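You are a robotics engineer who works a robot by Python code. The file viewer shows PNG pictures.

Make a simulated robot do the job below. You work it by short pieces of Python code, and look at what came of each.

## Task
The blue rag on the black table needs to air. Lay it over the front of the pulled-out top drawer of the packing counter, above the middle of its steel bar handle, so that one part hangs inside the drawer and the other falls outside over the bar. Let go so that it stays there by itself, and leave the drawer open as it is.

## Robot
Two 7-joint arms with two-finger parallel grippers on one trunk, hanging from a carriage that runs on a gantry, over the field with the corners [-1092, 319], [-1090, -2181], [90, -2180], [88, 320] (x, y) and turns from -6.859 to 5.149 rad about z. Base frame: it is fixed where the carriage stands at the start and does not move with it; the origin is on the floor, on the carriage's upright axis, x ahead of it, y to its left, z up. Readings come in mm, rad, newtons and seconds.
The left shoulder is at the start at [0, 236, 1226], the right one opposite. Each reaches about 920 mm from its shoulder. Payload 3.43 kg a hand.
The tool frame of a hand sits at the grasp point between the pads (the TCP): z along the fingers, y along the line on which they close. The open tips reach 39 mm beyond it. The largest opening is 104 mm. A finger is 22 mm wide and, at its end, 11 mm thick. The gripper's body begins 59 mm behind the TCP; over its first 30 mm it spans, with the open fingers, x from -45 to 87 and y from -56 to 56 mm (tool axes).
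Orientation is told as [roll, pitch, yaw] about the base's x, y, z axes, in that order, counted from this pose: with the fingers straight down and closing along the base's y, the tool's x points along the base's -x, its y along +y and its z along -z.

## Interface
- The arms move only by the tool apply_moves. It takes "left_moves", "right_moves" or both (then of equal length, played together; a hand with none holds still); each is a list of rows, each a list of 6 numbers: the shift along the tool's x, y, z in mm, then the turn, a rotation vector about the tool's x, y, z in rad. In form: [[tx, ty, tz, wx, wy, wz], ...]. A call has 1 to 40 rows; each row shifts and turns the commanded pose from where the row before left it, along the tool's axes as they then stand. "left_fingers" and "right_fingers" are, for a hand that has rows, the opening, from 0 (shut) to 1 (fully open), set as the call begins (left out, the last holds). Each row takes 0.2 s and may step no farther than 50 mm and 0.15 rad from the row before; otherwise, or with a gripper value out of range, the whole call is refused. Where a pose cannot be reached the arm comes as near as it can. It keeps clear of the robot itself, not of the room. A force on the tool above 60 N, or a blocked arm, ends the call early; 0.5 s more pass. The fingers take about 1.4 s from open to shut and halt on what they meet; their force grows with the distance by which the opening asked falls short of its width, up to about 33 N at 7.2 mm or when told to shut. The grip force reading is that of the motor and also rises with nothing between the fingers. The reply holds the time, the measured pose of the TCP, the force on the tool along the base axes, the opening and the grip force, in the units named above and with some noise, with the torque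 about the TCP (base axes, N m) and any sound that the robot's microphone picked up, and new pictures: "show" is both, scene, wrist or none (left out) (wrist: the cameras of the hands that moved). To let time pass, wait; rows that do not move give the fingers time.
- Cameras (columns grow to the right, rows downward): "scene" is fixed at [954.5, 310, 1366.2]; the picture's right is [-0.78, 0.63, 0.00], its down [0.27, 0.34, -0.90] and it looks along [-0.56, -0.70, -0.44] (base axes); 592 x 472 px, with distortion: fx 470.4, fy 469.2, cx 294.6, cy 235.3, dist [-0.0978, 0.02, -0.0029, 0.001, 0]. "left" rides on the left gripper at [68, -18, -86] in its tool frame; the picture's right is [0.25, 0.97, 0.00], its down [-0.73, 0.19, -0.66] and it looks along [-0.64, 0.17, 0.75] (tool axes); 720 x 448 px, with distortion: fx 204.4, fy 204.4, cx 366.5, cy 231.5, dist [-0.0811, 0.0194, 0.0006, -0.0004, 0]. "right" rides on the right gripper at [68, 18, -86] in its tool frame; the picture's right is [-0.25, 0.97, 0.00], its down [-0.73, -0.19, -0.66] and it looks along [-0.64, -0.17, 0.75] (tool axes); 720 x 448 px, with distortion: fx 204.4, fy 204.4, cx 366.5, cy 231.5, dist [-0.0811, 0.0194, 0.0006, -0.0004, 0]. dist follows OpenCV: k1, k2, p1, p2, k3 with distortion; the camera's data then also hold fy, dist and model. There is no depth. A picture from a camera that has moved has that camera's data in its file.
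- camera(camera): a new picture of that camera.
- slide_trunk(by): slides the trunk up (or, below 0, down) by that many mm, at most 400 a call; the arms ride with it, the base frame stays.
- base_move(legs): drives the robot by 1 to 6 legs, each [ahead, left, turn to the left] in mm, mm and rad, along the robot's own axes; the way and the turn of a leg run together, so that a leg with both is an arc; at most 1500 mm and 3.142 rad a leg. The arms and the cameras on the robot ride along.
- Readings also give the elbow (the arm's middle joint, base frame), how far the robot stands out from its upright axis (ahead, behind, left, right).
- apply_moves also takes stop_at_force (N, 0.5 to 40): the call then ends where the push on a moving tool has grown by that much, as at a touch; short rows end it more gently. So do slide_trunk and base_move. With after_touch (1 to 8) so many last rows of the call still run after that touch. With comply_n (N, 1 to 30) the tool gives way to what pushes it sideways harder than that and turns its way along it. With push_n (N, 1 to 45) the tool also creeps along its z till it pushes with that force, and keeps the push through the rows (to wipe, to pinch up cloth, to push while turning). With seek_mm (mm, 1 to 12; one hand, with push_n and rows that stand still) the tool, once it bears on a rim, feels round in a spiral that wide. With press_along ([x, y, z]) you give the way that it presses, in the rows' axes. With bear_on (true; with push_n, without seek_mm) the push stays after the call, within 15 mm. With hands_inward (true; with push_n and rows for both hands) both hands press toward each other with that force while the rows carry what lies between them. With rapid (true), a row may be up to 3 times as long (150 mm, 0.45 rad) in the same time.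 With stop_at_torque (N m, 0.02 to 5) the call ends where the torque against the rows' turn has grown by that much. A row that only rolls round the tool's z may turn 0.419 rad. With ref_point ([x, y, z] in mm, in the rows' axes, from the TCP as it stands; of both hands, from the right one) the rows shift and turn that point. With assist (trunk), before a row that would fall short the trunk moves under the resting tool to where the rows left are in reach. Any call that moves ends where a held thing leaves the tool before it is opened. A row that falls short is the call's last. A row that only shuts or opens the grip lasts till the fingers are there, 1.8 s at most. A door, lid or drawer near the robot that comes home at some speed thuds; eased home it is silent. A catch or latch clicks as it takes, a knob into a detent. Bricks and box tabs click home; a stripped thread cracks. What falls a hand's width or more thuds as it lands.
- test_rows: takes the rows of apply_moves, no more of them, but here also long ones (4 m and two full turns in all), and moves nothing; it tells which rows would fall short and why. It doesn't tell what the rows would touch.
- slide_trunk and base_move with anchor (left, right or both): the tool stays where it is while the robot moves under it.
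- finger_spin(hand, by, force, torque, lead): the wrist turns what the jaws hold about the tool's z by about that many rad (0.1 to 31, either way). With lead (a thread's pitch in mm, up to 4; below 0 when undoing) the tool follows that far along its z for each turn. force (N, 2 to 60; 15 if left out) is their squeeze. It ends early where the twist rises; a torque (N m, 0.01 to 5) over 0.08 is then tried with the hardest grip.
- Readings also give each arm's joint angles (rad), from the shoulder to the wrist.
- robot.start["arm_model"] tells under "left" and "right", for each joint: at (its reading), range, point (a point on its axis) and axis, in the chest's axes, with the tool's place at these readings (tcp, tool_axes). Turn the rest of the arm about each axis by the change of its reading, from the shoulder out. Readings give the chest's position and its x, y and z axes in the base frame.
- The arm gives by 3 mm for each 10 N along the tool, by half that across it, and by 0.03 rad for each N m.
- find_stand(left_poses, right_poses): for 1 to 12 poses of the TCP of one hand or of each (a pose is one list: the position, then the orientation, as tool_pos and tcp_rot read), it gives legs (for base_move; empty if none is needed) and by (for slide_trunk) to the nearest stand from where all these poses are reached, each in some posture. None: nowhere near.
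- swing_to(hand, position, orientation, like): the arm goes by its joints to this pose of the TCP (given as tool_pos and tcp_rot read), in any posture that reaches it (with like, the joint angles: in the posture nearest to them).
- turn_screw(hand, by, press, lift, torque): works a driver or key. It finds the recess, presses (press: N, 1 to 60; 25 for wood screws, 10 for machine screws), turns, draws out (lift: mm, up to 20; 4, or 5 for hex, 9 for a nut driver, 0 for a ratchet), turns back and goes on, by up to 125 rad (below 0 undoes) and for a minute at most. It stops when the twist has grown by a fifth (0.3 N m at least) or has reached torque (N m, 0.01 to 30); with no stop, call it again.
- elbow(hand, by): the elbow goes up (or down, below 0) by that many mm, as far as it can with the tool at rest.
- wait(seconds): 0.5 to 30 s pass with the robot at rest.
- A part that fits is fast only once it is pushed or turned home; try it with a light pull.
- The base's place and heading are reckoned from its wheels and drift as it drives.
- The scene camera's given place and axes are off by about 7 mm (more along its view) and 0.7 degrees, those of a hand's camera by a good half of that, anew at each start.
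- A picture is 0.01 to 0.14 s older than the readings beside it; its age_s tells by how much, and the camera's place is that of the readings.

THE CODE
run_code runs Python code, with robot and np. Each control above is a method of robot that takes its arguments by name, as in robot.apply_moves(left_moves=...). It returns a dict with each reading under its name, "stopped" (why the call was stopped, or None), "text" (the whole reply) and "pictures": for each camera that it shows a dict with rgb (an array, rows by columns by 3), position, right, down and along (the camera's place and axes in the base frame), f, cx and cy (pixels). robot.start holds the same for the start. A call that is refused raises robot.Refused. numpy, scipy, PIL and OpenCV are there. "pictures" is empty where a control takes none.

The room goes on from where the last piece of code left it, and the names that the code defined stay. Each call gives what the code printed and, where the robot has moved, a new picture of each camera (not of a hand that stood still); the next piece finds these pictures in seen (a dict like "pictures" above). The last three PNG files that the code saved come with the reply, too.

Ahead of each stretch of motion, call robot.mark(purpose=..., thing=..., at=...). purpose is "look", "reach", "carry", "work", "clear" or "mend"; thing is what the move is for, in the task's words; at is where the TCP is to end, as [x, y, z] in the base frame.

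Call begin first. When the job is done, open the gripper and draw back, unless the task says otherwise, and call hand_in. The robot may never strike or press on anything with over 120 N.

Request:
begin()

```text
The code runs in /workdir/runs/start0.
time_s: 0.0
left_tool_pos: [402.2, 42.7, 989.7]
left_tcp_rot: [-0.004, -0.005, -0.001]
left_wrist_force: [0.4, 0.3, 0.1]
left_moment: [0.01, -0.02, -0.02]
left_grip_width: 104.1
left_gripper_force: 0.0
left_joint angles: [-0.449, -0.445, 1.66, 0.85, 1.295, -2.861, 1.744]
left_elbow: [84.5, 196.8, 1059.5]
right_tool_pos: [234.6, -231.9, 916.8]
right_tcp_rot: [0.0, 0.0, 0.0]
right_wrist_force: [-0.4, -0.2, 0.3]
right_moment: [-0.02, -0.01, -0.01]
right_grip_width: 104.0
right_gripper_force: 0.1
right_joint angles: [-0.016, -1.161, 1.103, 2.089, 1.199, -2.758, 1.215]
right_elbow: [-118.5, -236.8, 997.2]
trunk travel left (down, up): [-239.0, 401.0]
robot x, y, heading: [0.8, 0.1, 0.001]
stands out: [455.0, 218.0, 343.0, 308.0]
chest position: [0.5, 1.2, 1226.6]
chest axes: [[1.0, 0.0, 0.0], [0.0, 1.0, 0.0], [0.0, 0.0, 1.0]]
at 0 s; pictures: scene, right, left
```

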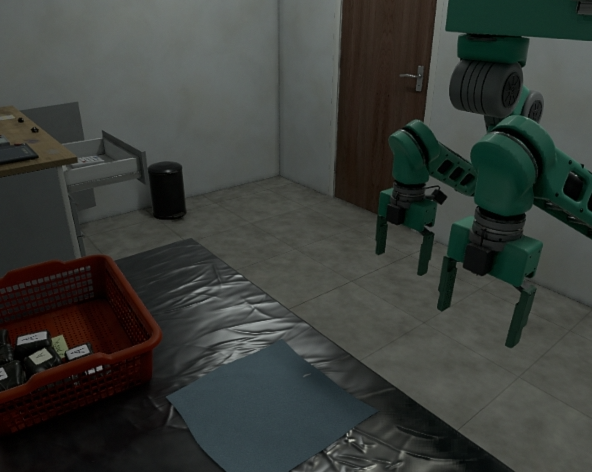

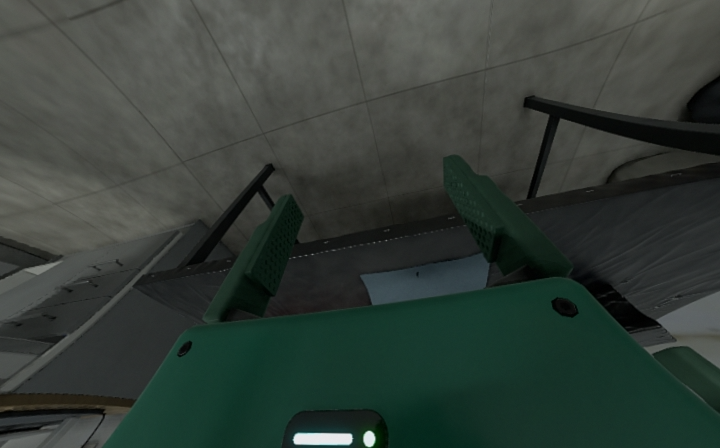

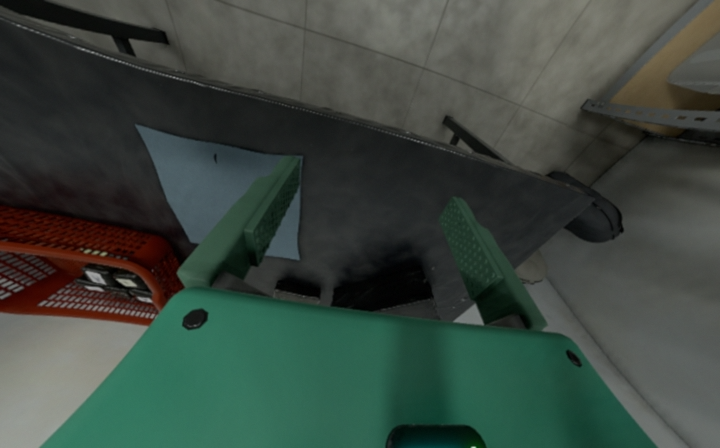

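```python
import cv2, numpy as np
from PIL import Image
S=robot.start
print(S.keys())
for k,p in S['pictures'].items():
    print(k,{a:(b if a!='rgb' else b.shape) for a,b in p.items()})
print(S['arm_model'])
def up(img,name,box=None,s=3,gain=1.0,gamma=1.0):
    a=img
    if box: a=a[box[1]:box[3],box[0]:box[2]]
    a=(255*np.clip((a/255.*gain),0,1)**gamma).astype(np.uint8)
    a=cv2.resize(a,None,fx=s,fy=s,interpolation=cv2.INTER_CUBIC)
    Image.fromarray(a).save(name)
up(S['pictures']['scene']['rgb'],'a.png',s=2.5,gamma=0.7)
up(S['pictures']['scene']['rgb'],'b.png',box=(0,90,200,260),s=6,gamma=0.7)
up(S['pictures']['left']['rgb'],'c.png',s=2,gamma=0.8)
```

```text
dict_keys(['stopped', 'text', 'time_s', 'left_tool_pos', 'left_tcp_rot', 'left_wrist_force', 'left_moment', 'left_grip_width', 'left_gripper_force', 'left_joint angles', 'left_elbow', 'right_tool_pos', 'right_tcp_rot', 'right_wrist_force', 'right_moment', 'right_grip_width', 'right_gripper_force', 'right_joint angles', 'right_elbow', 'trunk travel left (down, up)', 'robot x, y, heading', 'stands out', 'chest position', 'chest axes', 'pictures', 'arm_model'])
scene {'position': array([ 954.5,  310. , 1366.2]), 'right': array([-0.7804,  0.6253,  0.    ]), 'down': array([ 0.2724,  0.3399, -0.9002]), 'along': array([-0.5629, -0.7025, -0.4356]), 'f': 470.4, 'cx': 294.6, 'cy': 235.3, 'fy': 469.2, 'dist': array([-0.0978,  0.02  , -0.0029,  0.001 ,  0.    ]), 'model': 'radial', 'age_s': 0.043, 'rgb': (472, 592, 3)}
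right {'position': array([ 165. , -215.3, 1003.7]), 'right': array([2.521e-01, 9.677e-01, 2.000e-04]), 'down': array([ 0.7296, -0.1902,  0.657 ]), 'along': array([ 0.6358, -0.1654, -0.7539]), 'f': 204.4, 'cx': 366.5, 'cy': 231.5, 'fy': 204.4, 'dist': array([-0.0811,  0.0194,  0.0006, -0.0004,  0.    ]), 'model': 'radial', 'age_s': 0.042, 'rgb': (448, 720, 3)}
left {'position': array([ 333. ,   26. , 1076.6]), 'right': array([-0.2524,  0.9676, -0.0016]), 'down': array([0.7258, 0.1905, 0.661 ]), 'along': array([ 0.6399,  0.1657, -0.7504]), 'f': 204.4, 'cx': 366.5, 'cy': 231.5, 'fy': 204.4, 'dist': array([-0.0811,  0.0194,  0.0006, -0.0004,  0.    ]), 'model': 'radial', 'age_s': 0.041, 'rgb': (448, 720, 3)}
{'left': {'at': [-0.44855, -0.44541, 1.65998, 0.84998, 1.29434, -2.86007, 1.74289], 'range': [[-1.8675, 1.8675], [-1.15192, 2.16421], [-0.45379, 1.65806], [0.03491, 2.56563], [-2.86234, 2.86234], [-2.86234, 2.86234], [-3.00197, 3.00197]], 'point': [[0.0, 235.9, 102.8], [0.0, 235.9, 0.0], [-62.8, 266.1, -145.9], [85.6, 194.7, -167.1], [197.2, 141.0, -143.1], [400.4, 43.2, -21.7], [400.7, 43.1, -91.7]], 'axis': [[0.0, 0.0, 1.0], [-0.4337, -0.9011, 0.0], [-0.4337, -0.9011, 0.0], [-0.4337, -0.9011, 0.0], [-0.7934, 0.3819, -0.474], [-0.8551, 0.1492, 0.4965], [-0.0041, 0.0015, 1.0]], 'slides': [False, False, False, False, False, False, False], 'tcp': [401.3, 42.9, -236.2], 'tool_axes': [[-1.0, 0.0003, -0.0041], [0.0003, 1.0, -0.0015], [0.0041, -0.0015, -1.0]]}, 'right': {'at': [-0.01588, -1.15995, 1.1027, 2.08986, 1.19991, -2.75779, 1.21545], 'range': [[-1.8675, 1.8675], [-1.15192, 2.16421], [-0.45379, 1.65806], [0.03491, 2.56563], [-2.86234, 2.86234], [-2.86234, 2.86234], [-3.00197, 3.00197]], 'point': [[0.0, -235.9, 102.8], [0.0, -235.9, 0.0], [-148.2, -238.3, -64.6], [-120.0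, -237.8, -228.1], [4.6, -235.8, -208.0], [233.8, -232.2, -93.9], [233.8, -232.2, -163.9]], 'axis': [[0.0, 0.0, -1.0], [0.0159, -0.9999, 0.0], [0.0159, -0.9999, 0.0], [0.0159, -0.9999, 0.0], [0.8951, 0.0142, 0.4455], [0.8122, -0.301, -0.4997], [0.0005, -0.0004, -1.0]], 'slides': [False, False, False, False, False, False, False], 'tcp': [233.9, -232.3, -308.4], 'tool_axes': [[-1.0, -0.0006, -0.0005], [-0.0007, 1.0, -0.0004], [0.0005, -0.0004, -1.0]]}}
at 0 s; pictures: a.png, b.png, c.png
```

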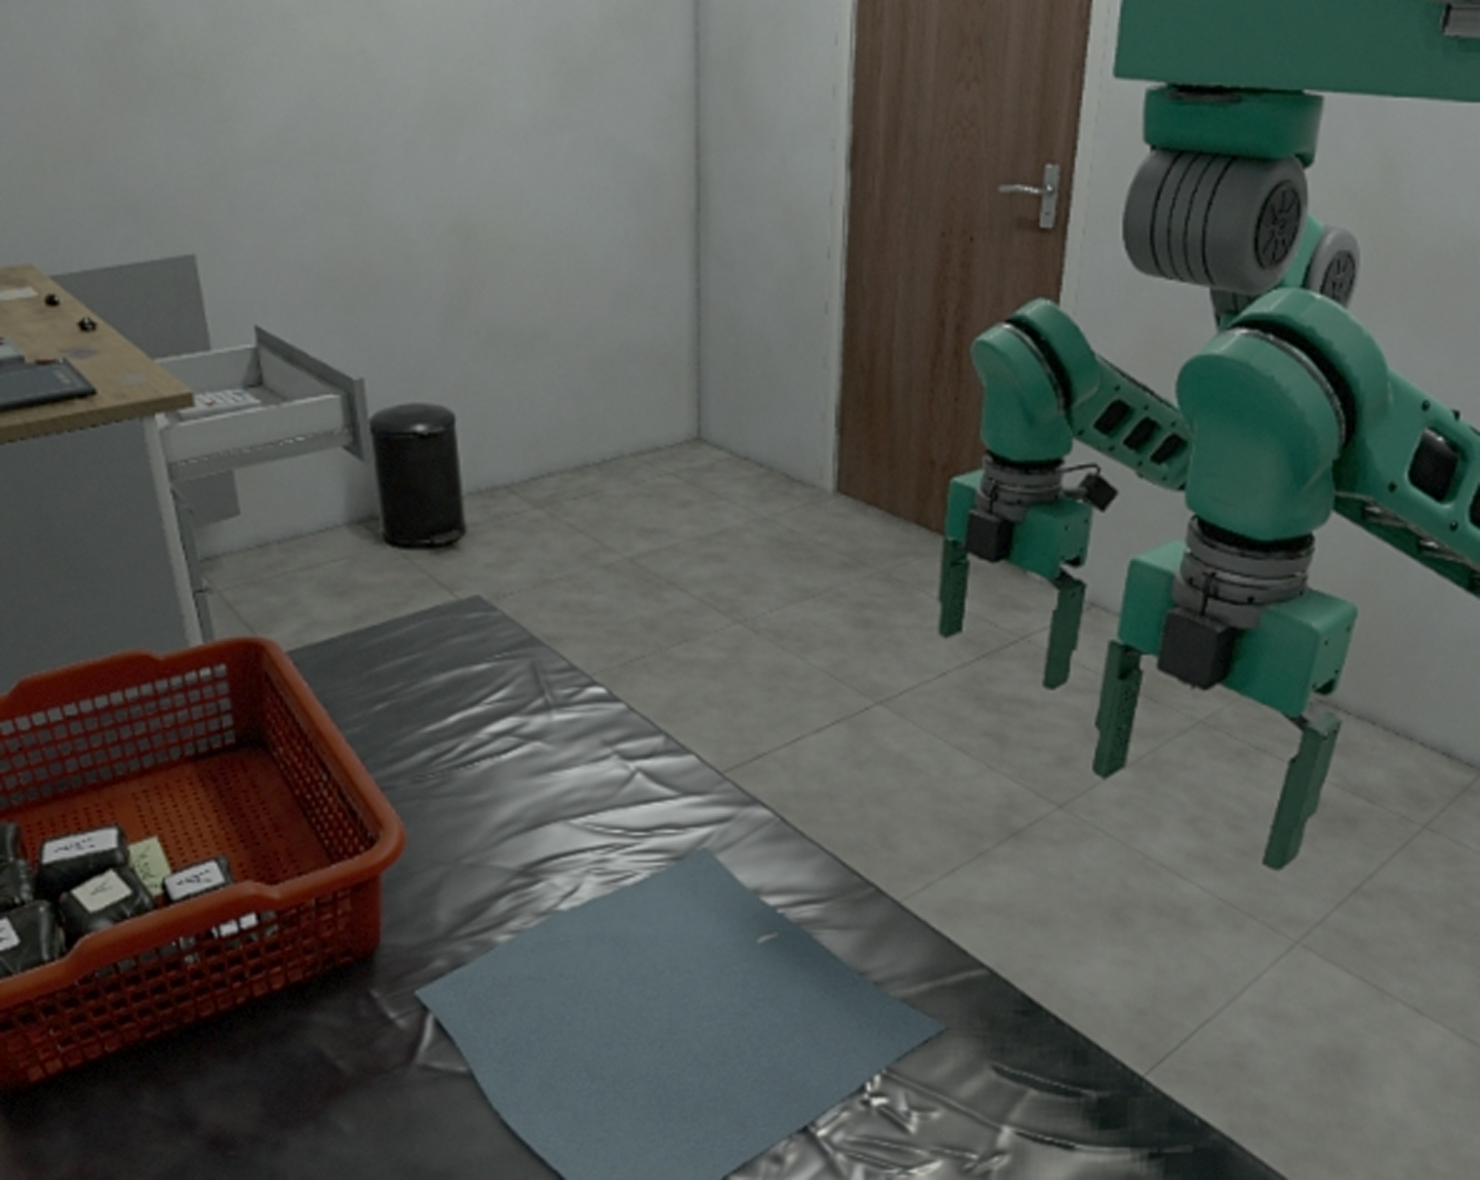

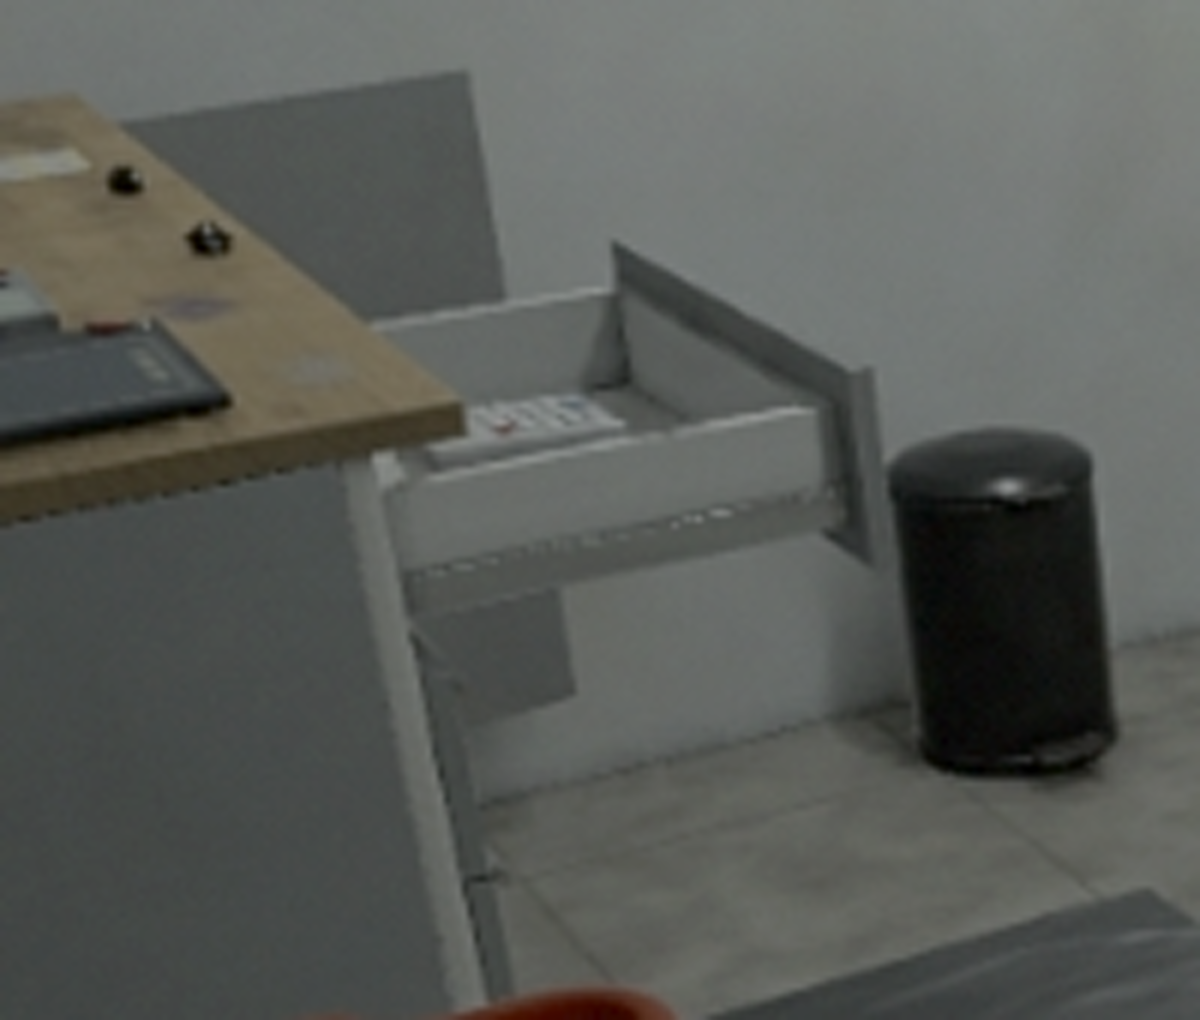

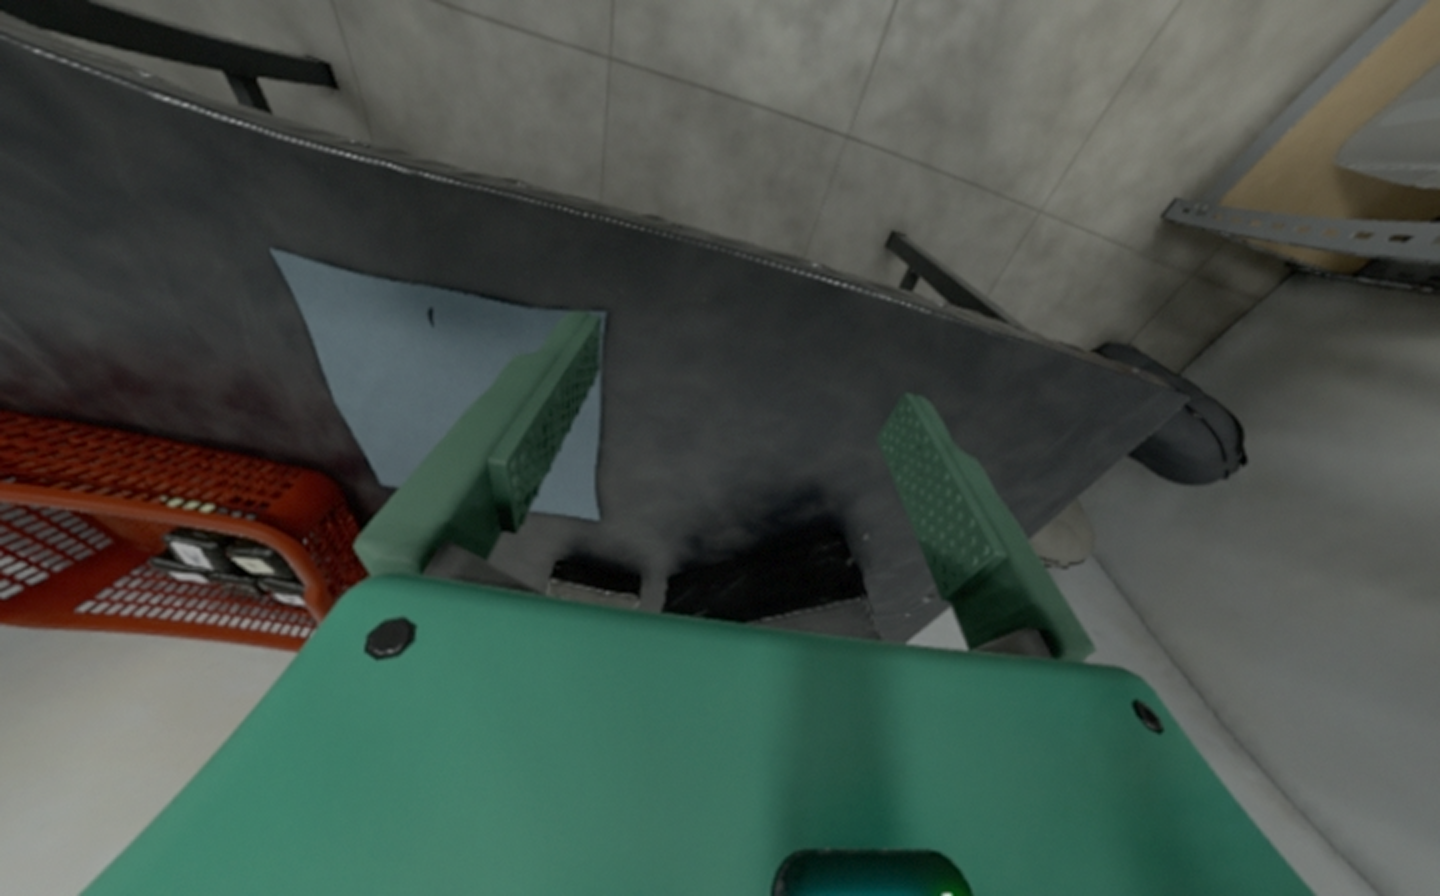

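```python
def Kd(p):
    return np.array([[p['f'],0,p['cx']],[0,p.get('fy',p['f']),p['cy']],[0,0,1.]]),np.array(p['dist'],float)
def ray(p,uv):
    K,d=Kd(p)
    n=cv2.undistortPointsIter(np.array([[uv]],float),K,d,None,None,(3,100,1e-9))[0,0]
    v=n[0]*p['right']+n[1]*p['down']+p['along']
    return np.array(p['position'],float),v/np.linalg.norm(v)
def proj(p,P):
    K,d=Kd(p)
    P=np.atleast_2d(np.array(P,float))-p['position']
    c=np.c_[P@p['right'],P@p['down'],P@p['along']]
    return cv2.projectPoints(c,np.zeros(3),np.zeros(3),K,d)[0][:,0]
def tri(*obs):
    A=np.zeros((3,3));b=np.zeros(3);R=[]
    for p,uv in obs:
        o,v=ray(p,uv);M=np.eye(3)-np.outer(v,v);A+=M;b+=M@o;R.append((o,M))
    X=np.linalg.solve(A,b)
    return X.round(1),[round(float(np.linalg.norm(M@(X-o))),1) for o,M in R]
def onz(p,uv,z):
    o,v=ray(p,uv);return (o+v*(z-o[2])/v[2]).round(1)
def onx(p,uv,x):
    o,v=ray(p,uv);return (o+v*(x-o[0])/v[0]).round(1)
P0=S['pictures'];sc,L,R=P0['scene'],P0['left'],P0['right']
print('A',tri((sc,(282,339.5)),(L,(135.5,124)),(R,(360.5,275))))
print('B',tri((sc,(378,411)),(L,(302.5,155.5))))
print('C',tri((sc,(166.5,397)),(L,(190,242))))
print('tag',tri((sc,(307,375)),(L,(215.5,158.5)),(R,(417,273))))
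print('table corner',tri((sc,(191,238)),(R,(135,286))))
up(R['rgb'],'a.png',s=2,gamma=0.7)
up(R['rgb'],'b.png',box=(0,190,260,448),s=5,gamma=0.6)
up(sc['rgb'],'c.png',box=(150,320,400,472),s=6,gamma=0.7)
```

```text
A (array([ 489.7, -310.9,  748.1]), [2.5, 4.4, 2.0])
B (array([480.3, -48.6, 749.9]), [4.4, 4.4])
C (array([ 751.7, -302.2,  751. ]), [4.1, 4.1])
tag (array([ 518.3, -197.3,  746.7]), [3.7, 5.4, 2.8])
table corner (array([ 411. , -863.4,  746.7]), [2.5, 2.5])
at 0 s; pictures: a.png, b.png, c.png
```

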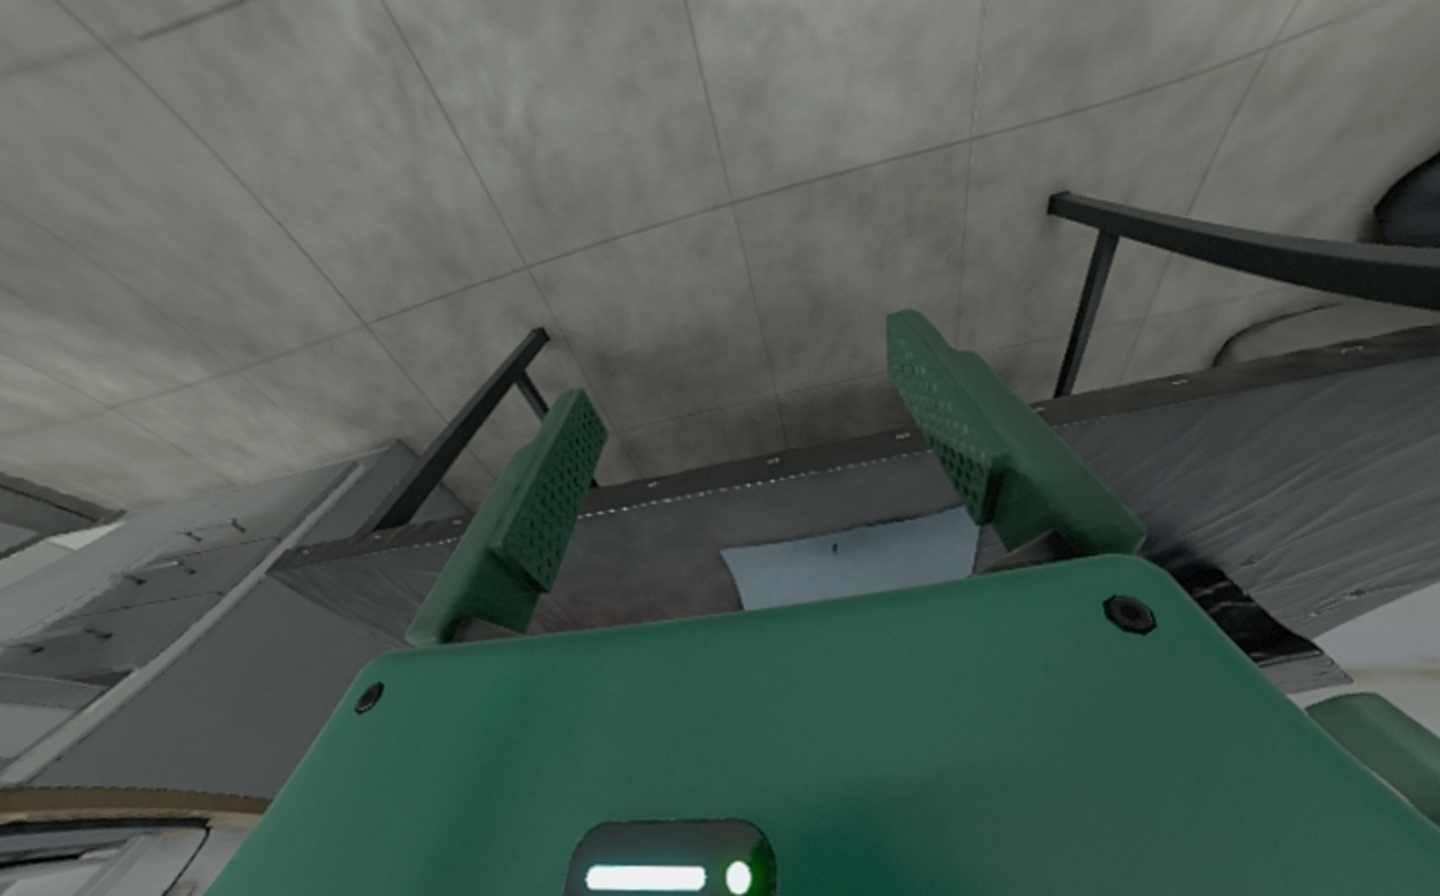

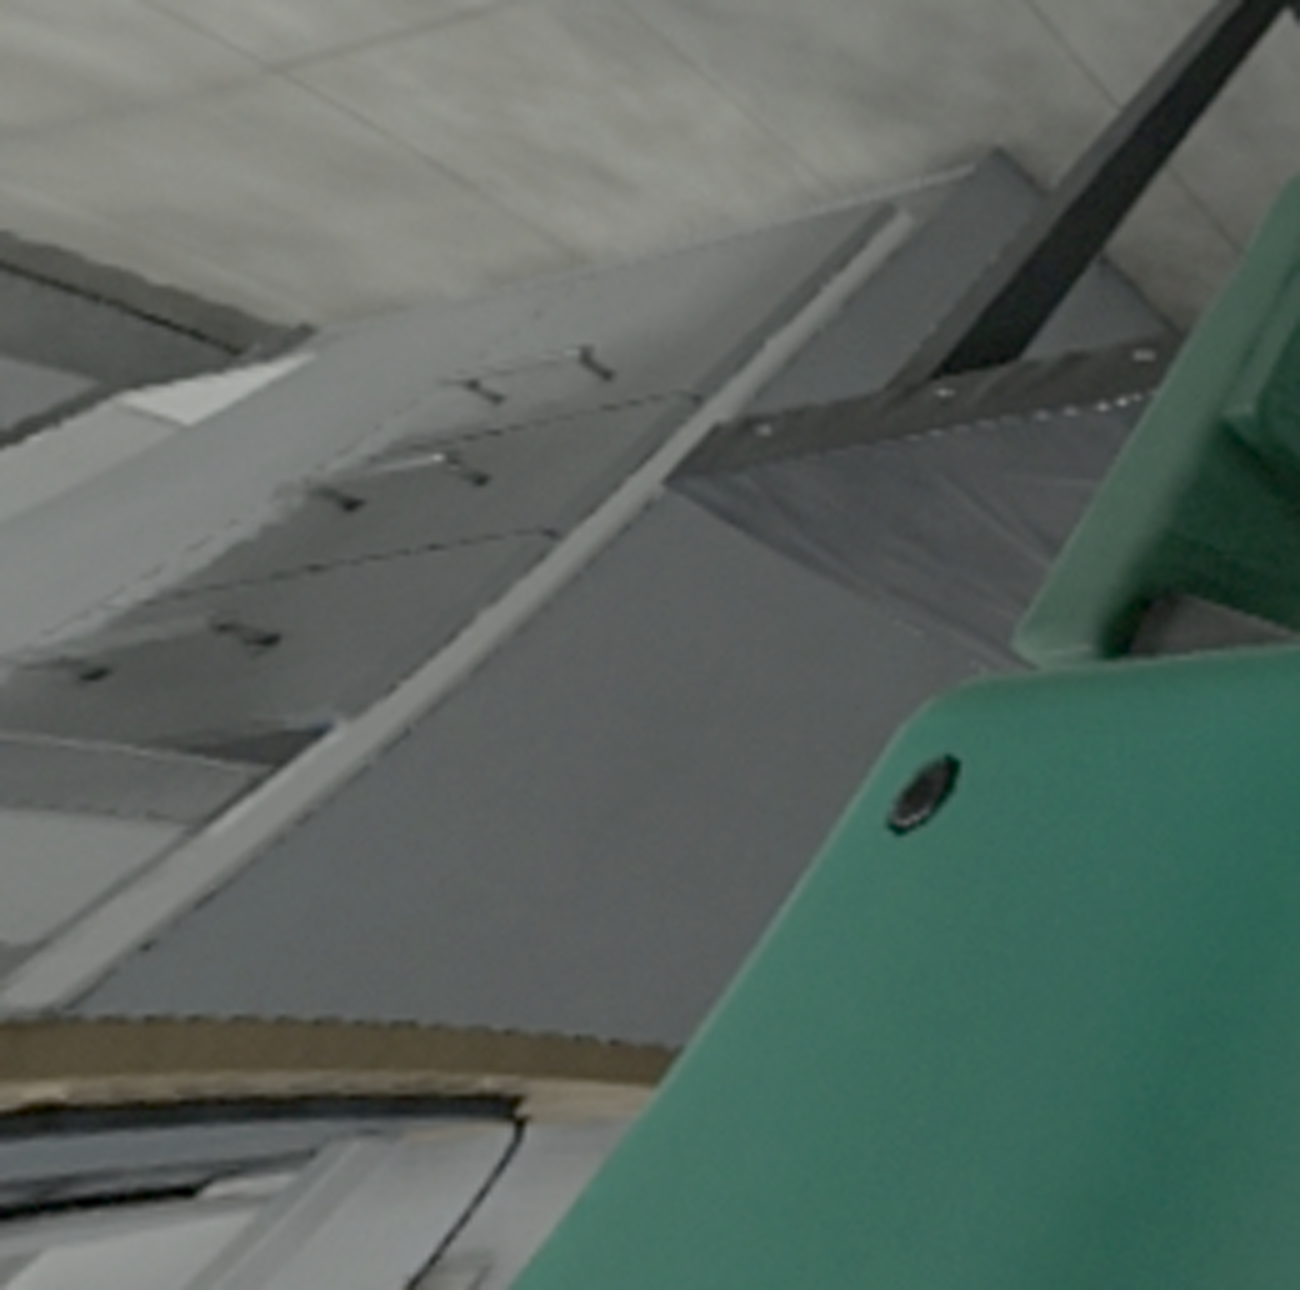

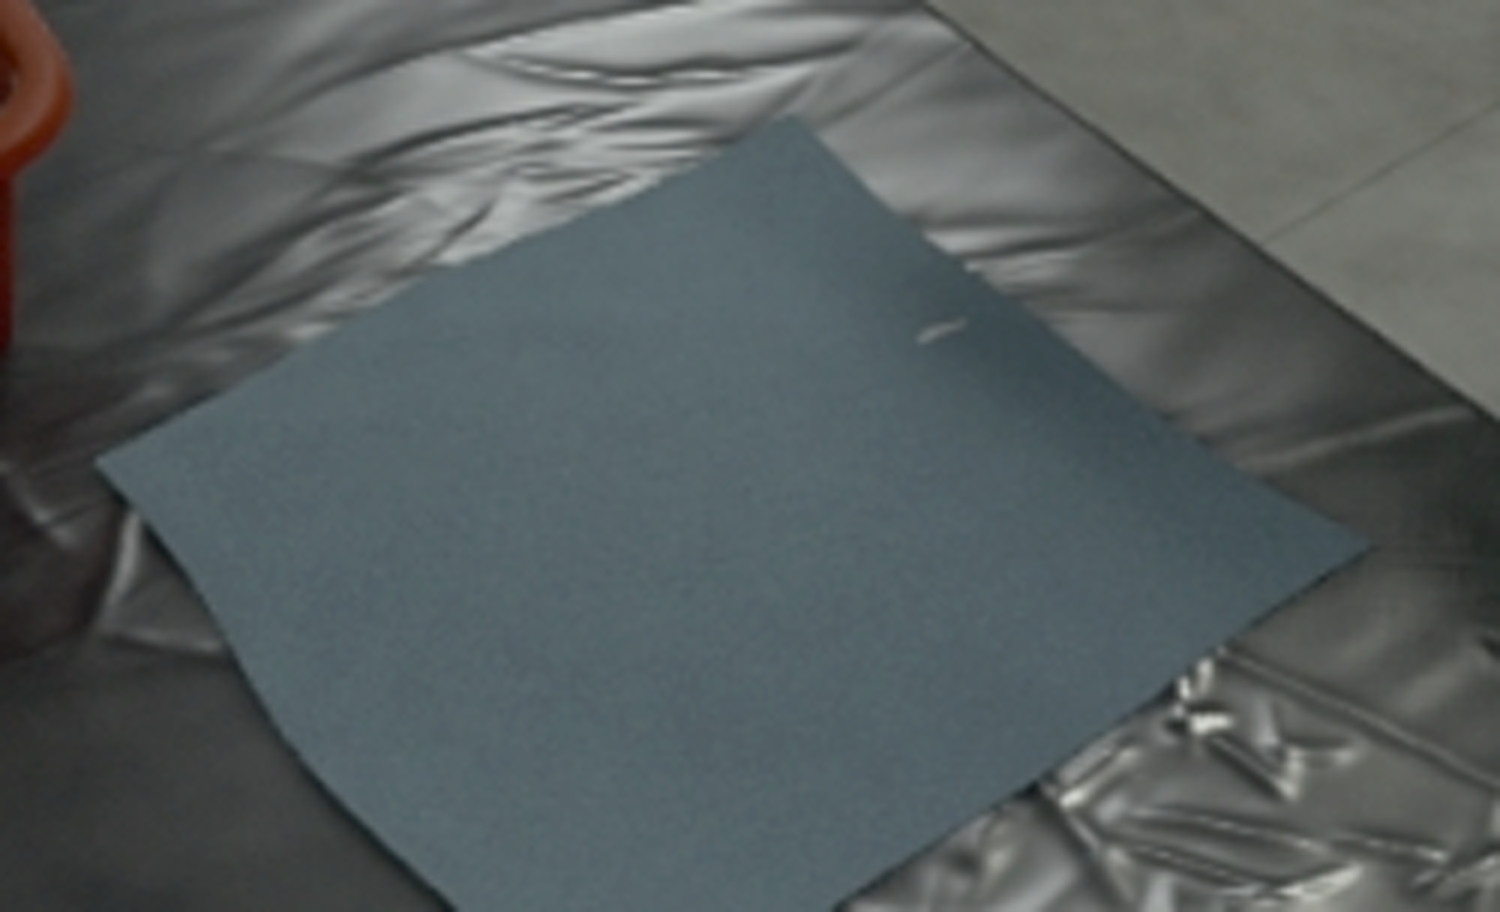

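```python
print('plinth',onz(R,(199,220),0))
for z in (748,):
    for n,uv in dict(A=(135.5,124),B=(302.5,155.5),C=(190,242),D=(299.5,259.5)).items(): print(n,onz(L,uv,z))
    for uv in [(175,138),(215,144),(250,151),(275,155)]: print('edge L',onz(L,uv,z))
    for uv in [(300,357),(320,373),(345,392)]: print('edge S',onz(sc,uv,z))
# seam between drawers 3/4 at the near side
print('seam',tri((sc,(80.5,236.5)),(R,(111,297))))
print('seam',tri((sc,(80.5,236.5)),(R,(139,270))))
print('panel top',tri((sc,(57.5,167)),(R,(13,393))))
print('panel top2',tri((sc,(62,166)),(R,(0,393))))
print('slide',tri((sc,(69,192)),(R,(55,343))))
for z in (850,880,900,920):
    print(z,'ctop corner',onz(sc,(76.8,157.3),z),'far',onz(sc,(13,106),z))
for z in (800,820,840,860,880):
    print(z,'front near',onz(sc,(144,152),z),'far',onz(sc,(102.5,130),z))
up(sc['rgb'],'a.png',box=(50,110,170,260),s=8,gamma=0.7)
```

```text
plinth [  639.6 -1465.      0. ]
A [ 488.4 -304.8  748. ]
B [479.2 -44.7 748. ]
C [ 751.7 -299.3  748. ]
D [744.1 -38.  748. ]
edge L [ 497.  -250.3  748. ]
edge L [ 492.5 -186.4  748. ]
edge L [ 491.6 -130.1  748. ]
edge L [489.  -89.4 748. ]
edge S [ 493.4 -248.5  748. ]
edge S [ 493.1 -189.2  748. ]
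edge S [ 491.1 -123.5  748. ]
seam (array([  601.1, -1453.4,   585.4]), [1.4, 1.4])
seam (array([  593.1, -1459.7,   512.1]), [65.9, 65.9])
panel top (array([  632.2, -1439.6,   872.8]), [3.3, 3.3])
panel top2 (array([  614.9, -1447.2,   871.2]), [3.2, 3.2])
slide (array([  604.3, -1476.1,   757.5]), [6.4, 6.4])
850 ctop corner [  518.9 -1617.4   850. ] far [  510.8 -3140.1   850. ]
880 ctop corner [  544.2 -1505.4   880. ] far [  536.6 -2939.6   880. ]
900 ctop corner [  561.1 -1430.7   900. ] far [  553.8 -2805.9   900. ]
920 ctop corner [  578. -1356.   920.] far [  570.9 -2672.3   920. ]
800 front near [  213.7 -1686.2   800. ] far [  216.8 -2253.6   800. ]
820 front near [  239.9 -1615.6   820. ] far [  242.9 -2163.1   820. ]
840 front near [  266.1 -1545.1   840. ] far [  268.9 -2072.5   840. ]
860 front near [  292.2 -1474.6   860. ] far [  295.  -1981.9   860. ]
880 front near [  318.4 -1404.1   880. ] far [  321.1 -1891.4   880. ]
at 0 s; pictures: a.png
```

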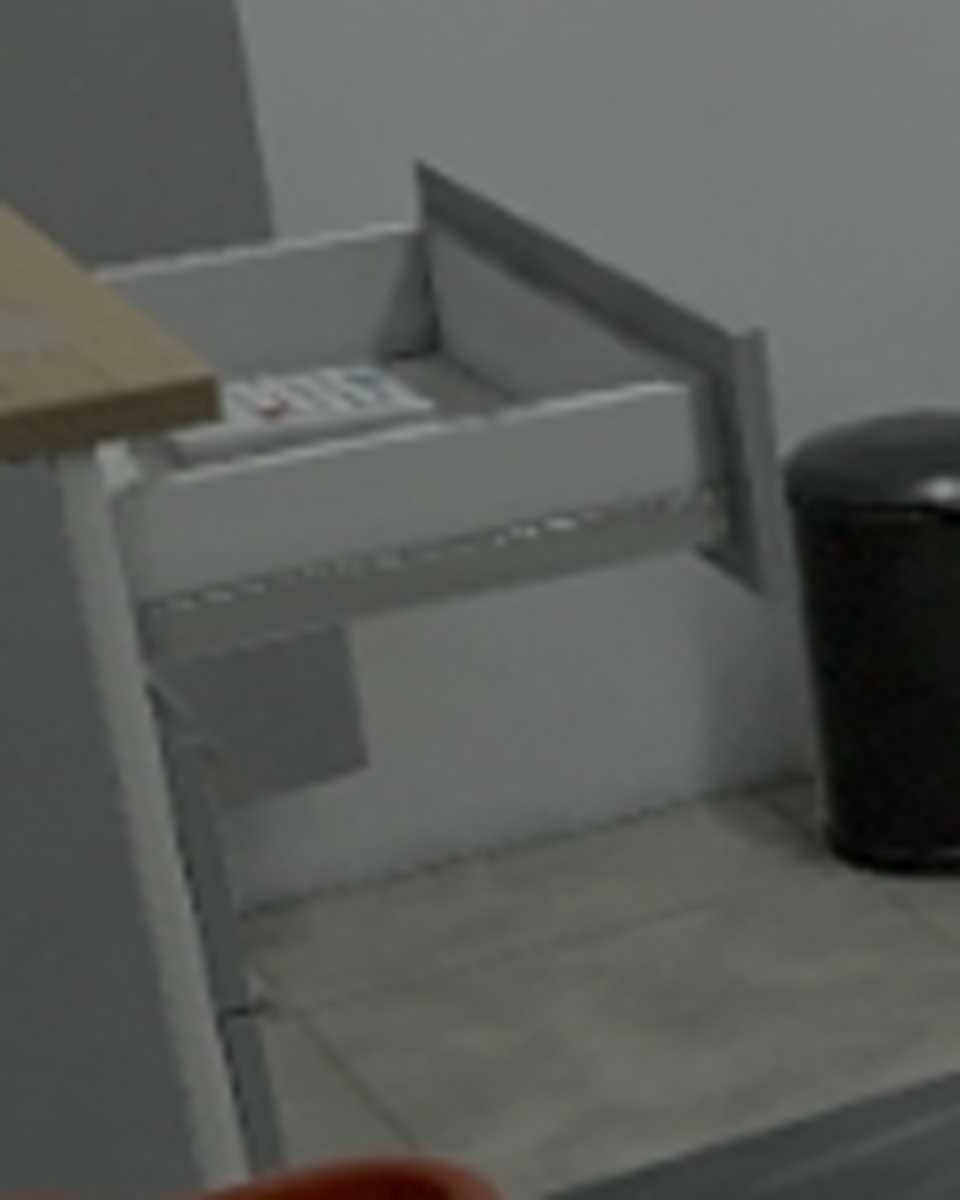

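```python
from scipy.spatial.transform import Rotation as Ro, Slerp
R0=np.diag([-1.,1,-1])
def Rm(rpy): return Ro.from_euler('xyz',rpy).as_matrix()@R0
cur=S
def pose(h,st=None):
    st=st or cur
    return np.array(st[h+'_tool_pos'],float),Rm(st[h+'_tcp_rot'])
def rows_from(p,Rr,path):
    out=[]
    for q,Q in path:
        out.append([*map(float,Rr.T@(np.array(q)-p)),*map(float,Ro.from_matrix(Rr.T@Q).as_rotvec())]);p,Rr=np.array(q,float),Q
    return out
def ease(n):
    t=np.arange(1,n+1)/n;return t*t*(3-2*t)
def line(p,Rr,q,Q,n):
    sl=Slerp([0,1],Ro.from_matrix([Rr,Q]))
    return [(p+(np.array(q)-p)*s,sl(s).as_matrix()) for s in ease(n)]
def brief(r):
    for k in r:
        if k not in('pictures','text','chest axes','arm_model'): print(k,r[k])
RL,RR=Rm([0,0,-np.pi/2]),Rm([0,0,np.pi/2])
gl,gr=np.array([522,-72,787.]),np.array([527,-282,787.])
mv={}
for h,g,Q in (('left',gl,RL),('right',gr,RR)):
    p,Rr=pose(h)
    path=line(p,Rr,g+[0,0,70],Q,18)+line(g+[0,0,70],Q,g,Q,4)+line(g,Q,g+[0,0,200],Q,8)
    mv[h+'_moves']=rows_from(p,Rr,path)
t=robot.test_rows(**mv);print(t['text'])
print('basket rim',tri((sc,(160,333)),(L,(160,236))))
for z in (735,750,765): print('item',z,onz(sc,(104,161),z),onz(sc,(98,155.5),z),'floor corner',onz(sc,(105,153.5),z))
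print('front bottom',onx(sc,(145,184),292))
```

```text
every row is in reach
basket rim (array([ 716.2, -357.5,  804.6]), [37.3, 37.3])
item 735 [  337.4 -1893.1   735. ] [  329.8 -2007.4   735. ] floor corner [  290.7 -2019.9   735. ]
item 750 [  352.1 -1840.7   750. ] [  344.6 -1952.4   750. ] floor corner [  306.5 -1964.6   750. ]
item 765 [  366.7 -1788.3   765. ] [  359.5 -1897.3   765. ] floor corner [  322.3 -1909.2   765. ]
front bottom [  292.  -1513.8   714.3]
at 0 s; pictures: scene
```

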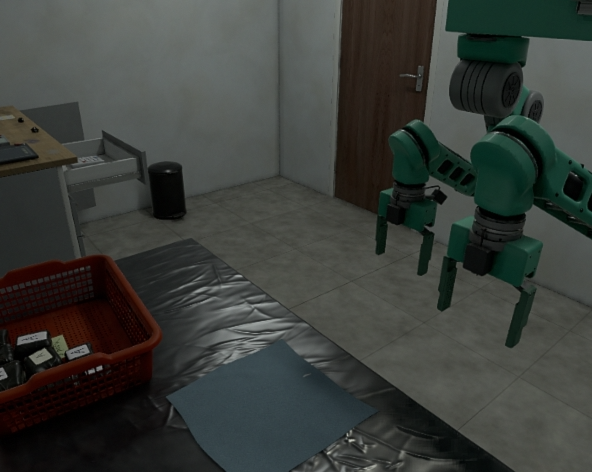

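```python
def go(paths,**kw):
    global cur
    mv={h+'_moves':rows_from(*pose(h),pa) for h,pa in paths.items()}
    cur=robot.apply_moves(**mv,**kw);brief(cur);return cur
robot.mark(purpose='reach',thing='blue rag',at=[525,-177,787])
go({'left':line(*pose('left'),gl+[0,0,55],RL,18),'right':line(*pose('right'),gr+[0,0,55],RR,18)},left_fingers=0.55,right_fingers=0.55)
```

```text
stopped None
time_s 4.2
left_tool_pos [520.9, -71.3, 841.1]
left_tcp_rot [0.004, 0.002, -1.569]
left_wrist_force [-0.3, 0.1, 0.2]
left_moment [0.02, -0.01, 0.02]
left_grip_width 57.2
left_gripper_force 0.1
left_joint angles [-0.534, 0.445, 0.574, 0.724, 0.752, -2.166, -0.278]
left_elbow [196.4, 119.0, 1030.4]
right_tool_pos [526.2, -283.0, 842.9]
right_tcp_rot [-0.005, 0.001, 1.573]
right_wrist_force [0.9, -0.6, -1.0]
right_moment [-0.02, 0.03, 0.0]
right_grip_width 57.5
right_gripper_force 0.0
right_joint angles [0.089, 0.119, 0.653, 1.114, 0.915, -2.405, -0.749]
right_elbow [158.8, -252.6, 976.2]
left joints allow a turn about the tool's z of [2.793, -3.316]
right joints allow a turn about the tool's z of [3.84, -2.269]
trunk travel left (down, up) [-239.0, 401.0]
robot x, y, heading [0.8, 0.1, 0.001]
stands out [590.0, 97.0, 333.0, 379.0]
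chest position [1.1, 0.4, 1228.7]
at 4 s; pictures: scene, right, left
```

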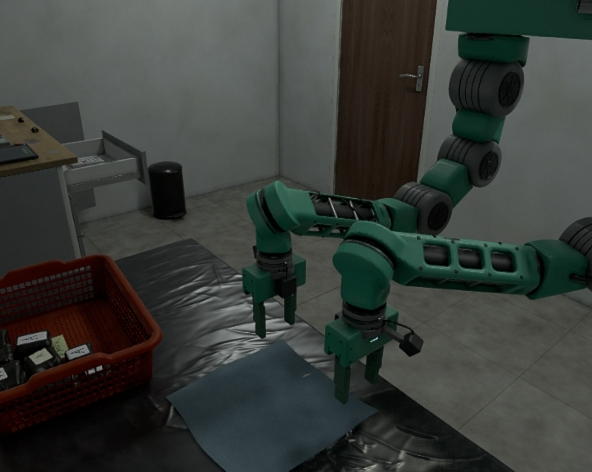

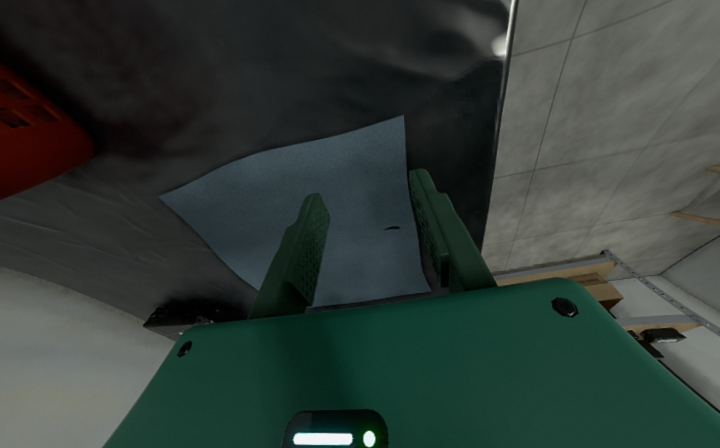

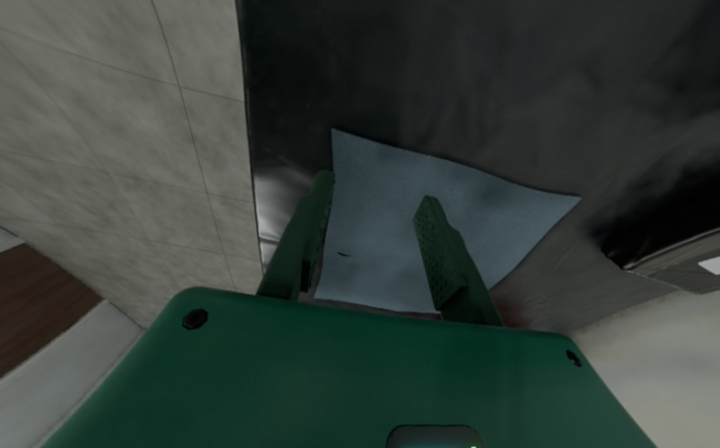

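```python
L1,R1=seen['left'],seen['right']
print('A',tri((R1,(403.5,115)),(L1,(313.5,298)),(L,(135.5,124))))
print('B',tri((L1,(331.5,128)),(R1,(431,291)),(L,(302.5,155.5))))
print('tag',tri((L1,(343.5,254)),(R1,(392,228))))
print('C',tri((R1,(159,196)),(L,(190,242))),'D',tri((L1,(582,198)),(L,(299.5,259.5))))
for z in (748,):
    print([onz(R1,uv,z) for uv in [(403.5,115),(406,150),(408,180),(330,136),(260,152)]])
    print([onz(L1,uv,z) for uv in [(331.5,128),(333,160),(380,143),(430,155)]])
def ov(p,pts,name,box=None,s=3,gamma=0.7):
    a=(255*(p['rgb']/255.)**gamma).astype(np.uint8)
    x0,y0=(box[0],box[1]) if box else (0,0)
    if box:a=a[box[1]:box[3],box[0]:box[2]]
    a=cv2.resize(a,None,fx=s,fy=s,interpolation=cv2.INTER_CUBIC)
    if len(pts):
        for u,v in proj(p,pts): cv2.circle(a,(int((u-x0+.5)*s),int((v-y0+.5)*s)),3,(255,0,0),-1)
    Image.fromarray(a).save(name)
def foot(g): return [[g[0]+sx*d,g[1]+sy*11,748] for sx in(-1,1) for d in(28.5,39.5) for sy in(-1,1)]
ov(L1,foot(gl)+foot(gr),'a.png',box=(260,100,600,330),s=4)
ov(R1,foot(gl)+foot(gr),'b.png',box=(140,90,480,330),s=4)
```

```text
A (array([ 491.9, -310.5,  748.7]), [2.0, 5.9, 5.1])
B (array([482.6, -48.6, 746.7]), [5.2, 1.9, 4.2])
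tag (array([ 522. , -197.7,  750.5]), [2.4, 2.4])
C (array([ 758.3, -303.8,  744.8]), [1.6, 1.6]) D (array([599. , -17.1, 863.4]), [1.7, 1.7])
[array([ 489.9, -310.8,  748. ]), array([ 491.9, -282. ,  748. ]), array([ 494. , -252.3,  748. ]), array([ 552.9, -310.1,  748. ]), array([ 619.2, -314.3,  748. ])]
[array([486.2, -52.2, 748. ]), array([491.9, -79.3, 748. ]), array([529. , -53.8, 748. ]), array([575.9, -51.9, 748. ])]
at 4 s; pictures: a.png, b.png
```

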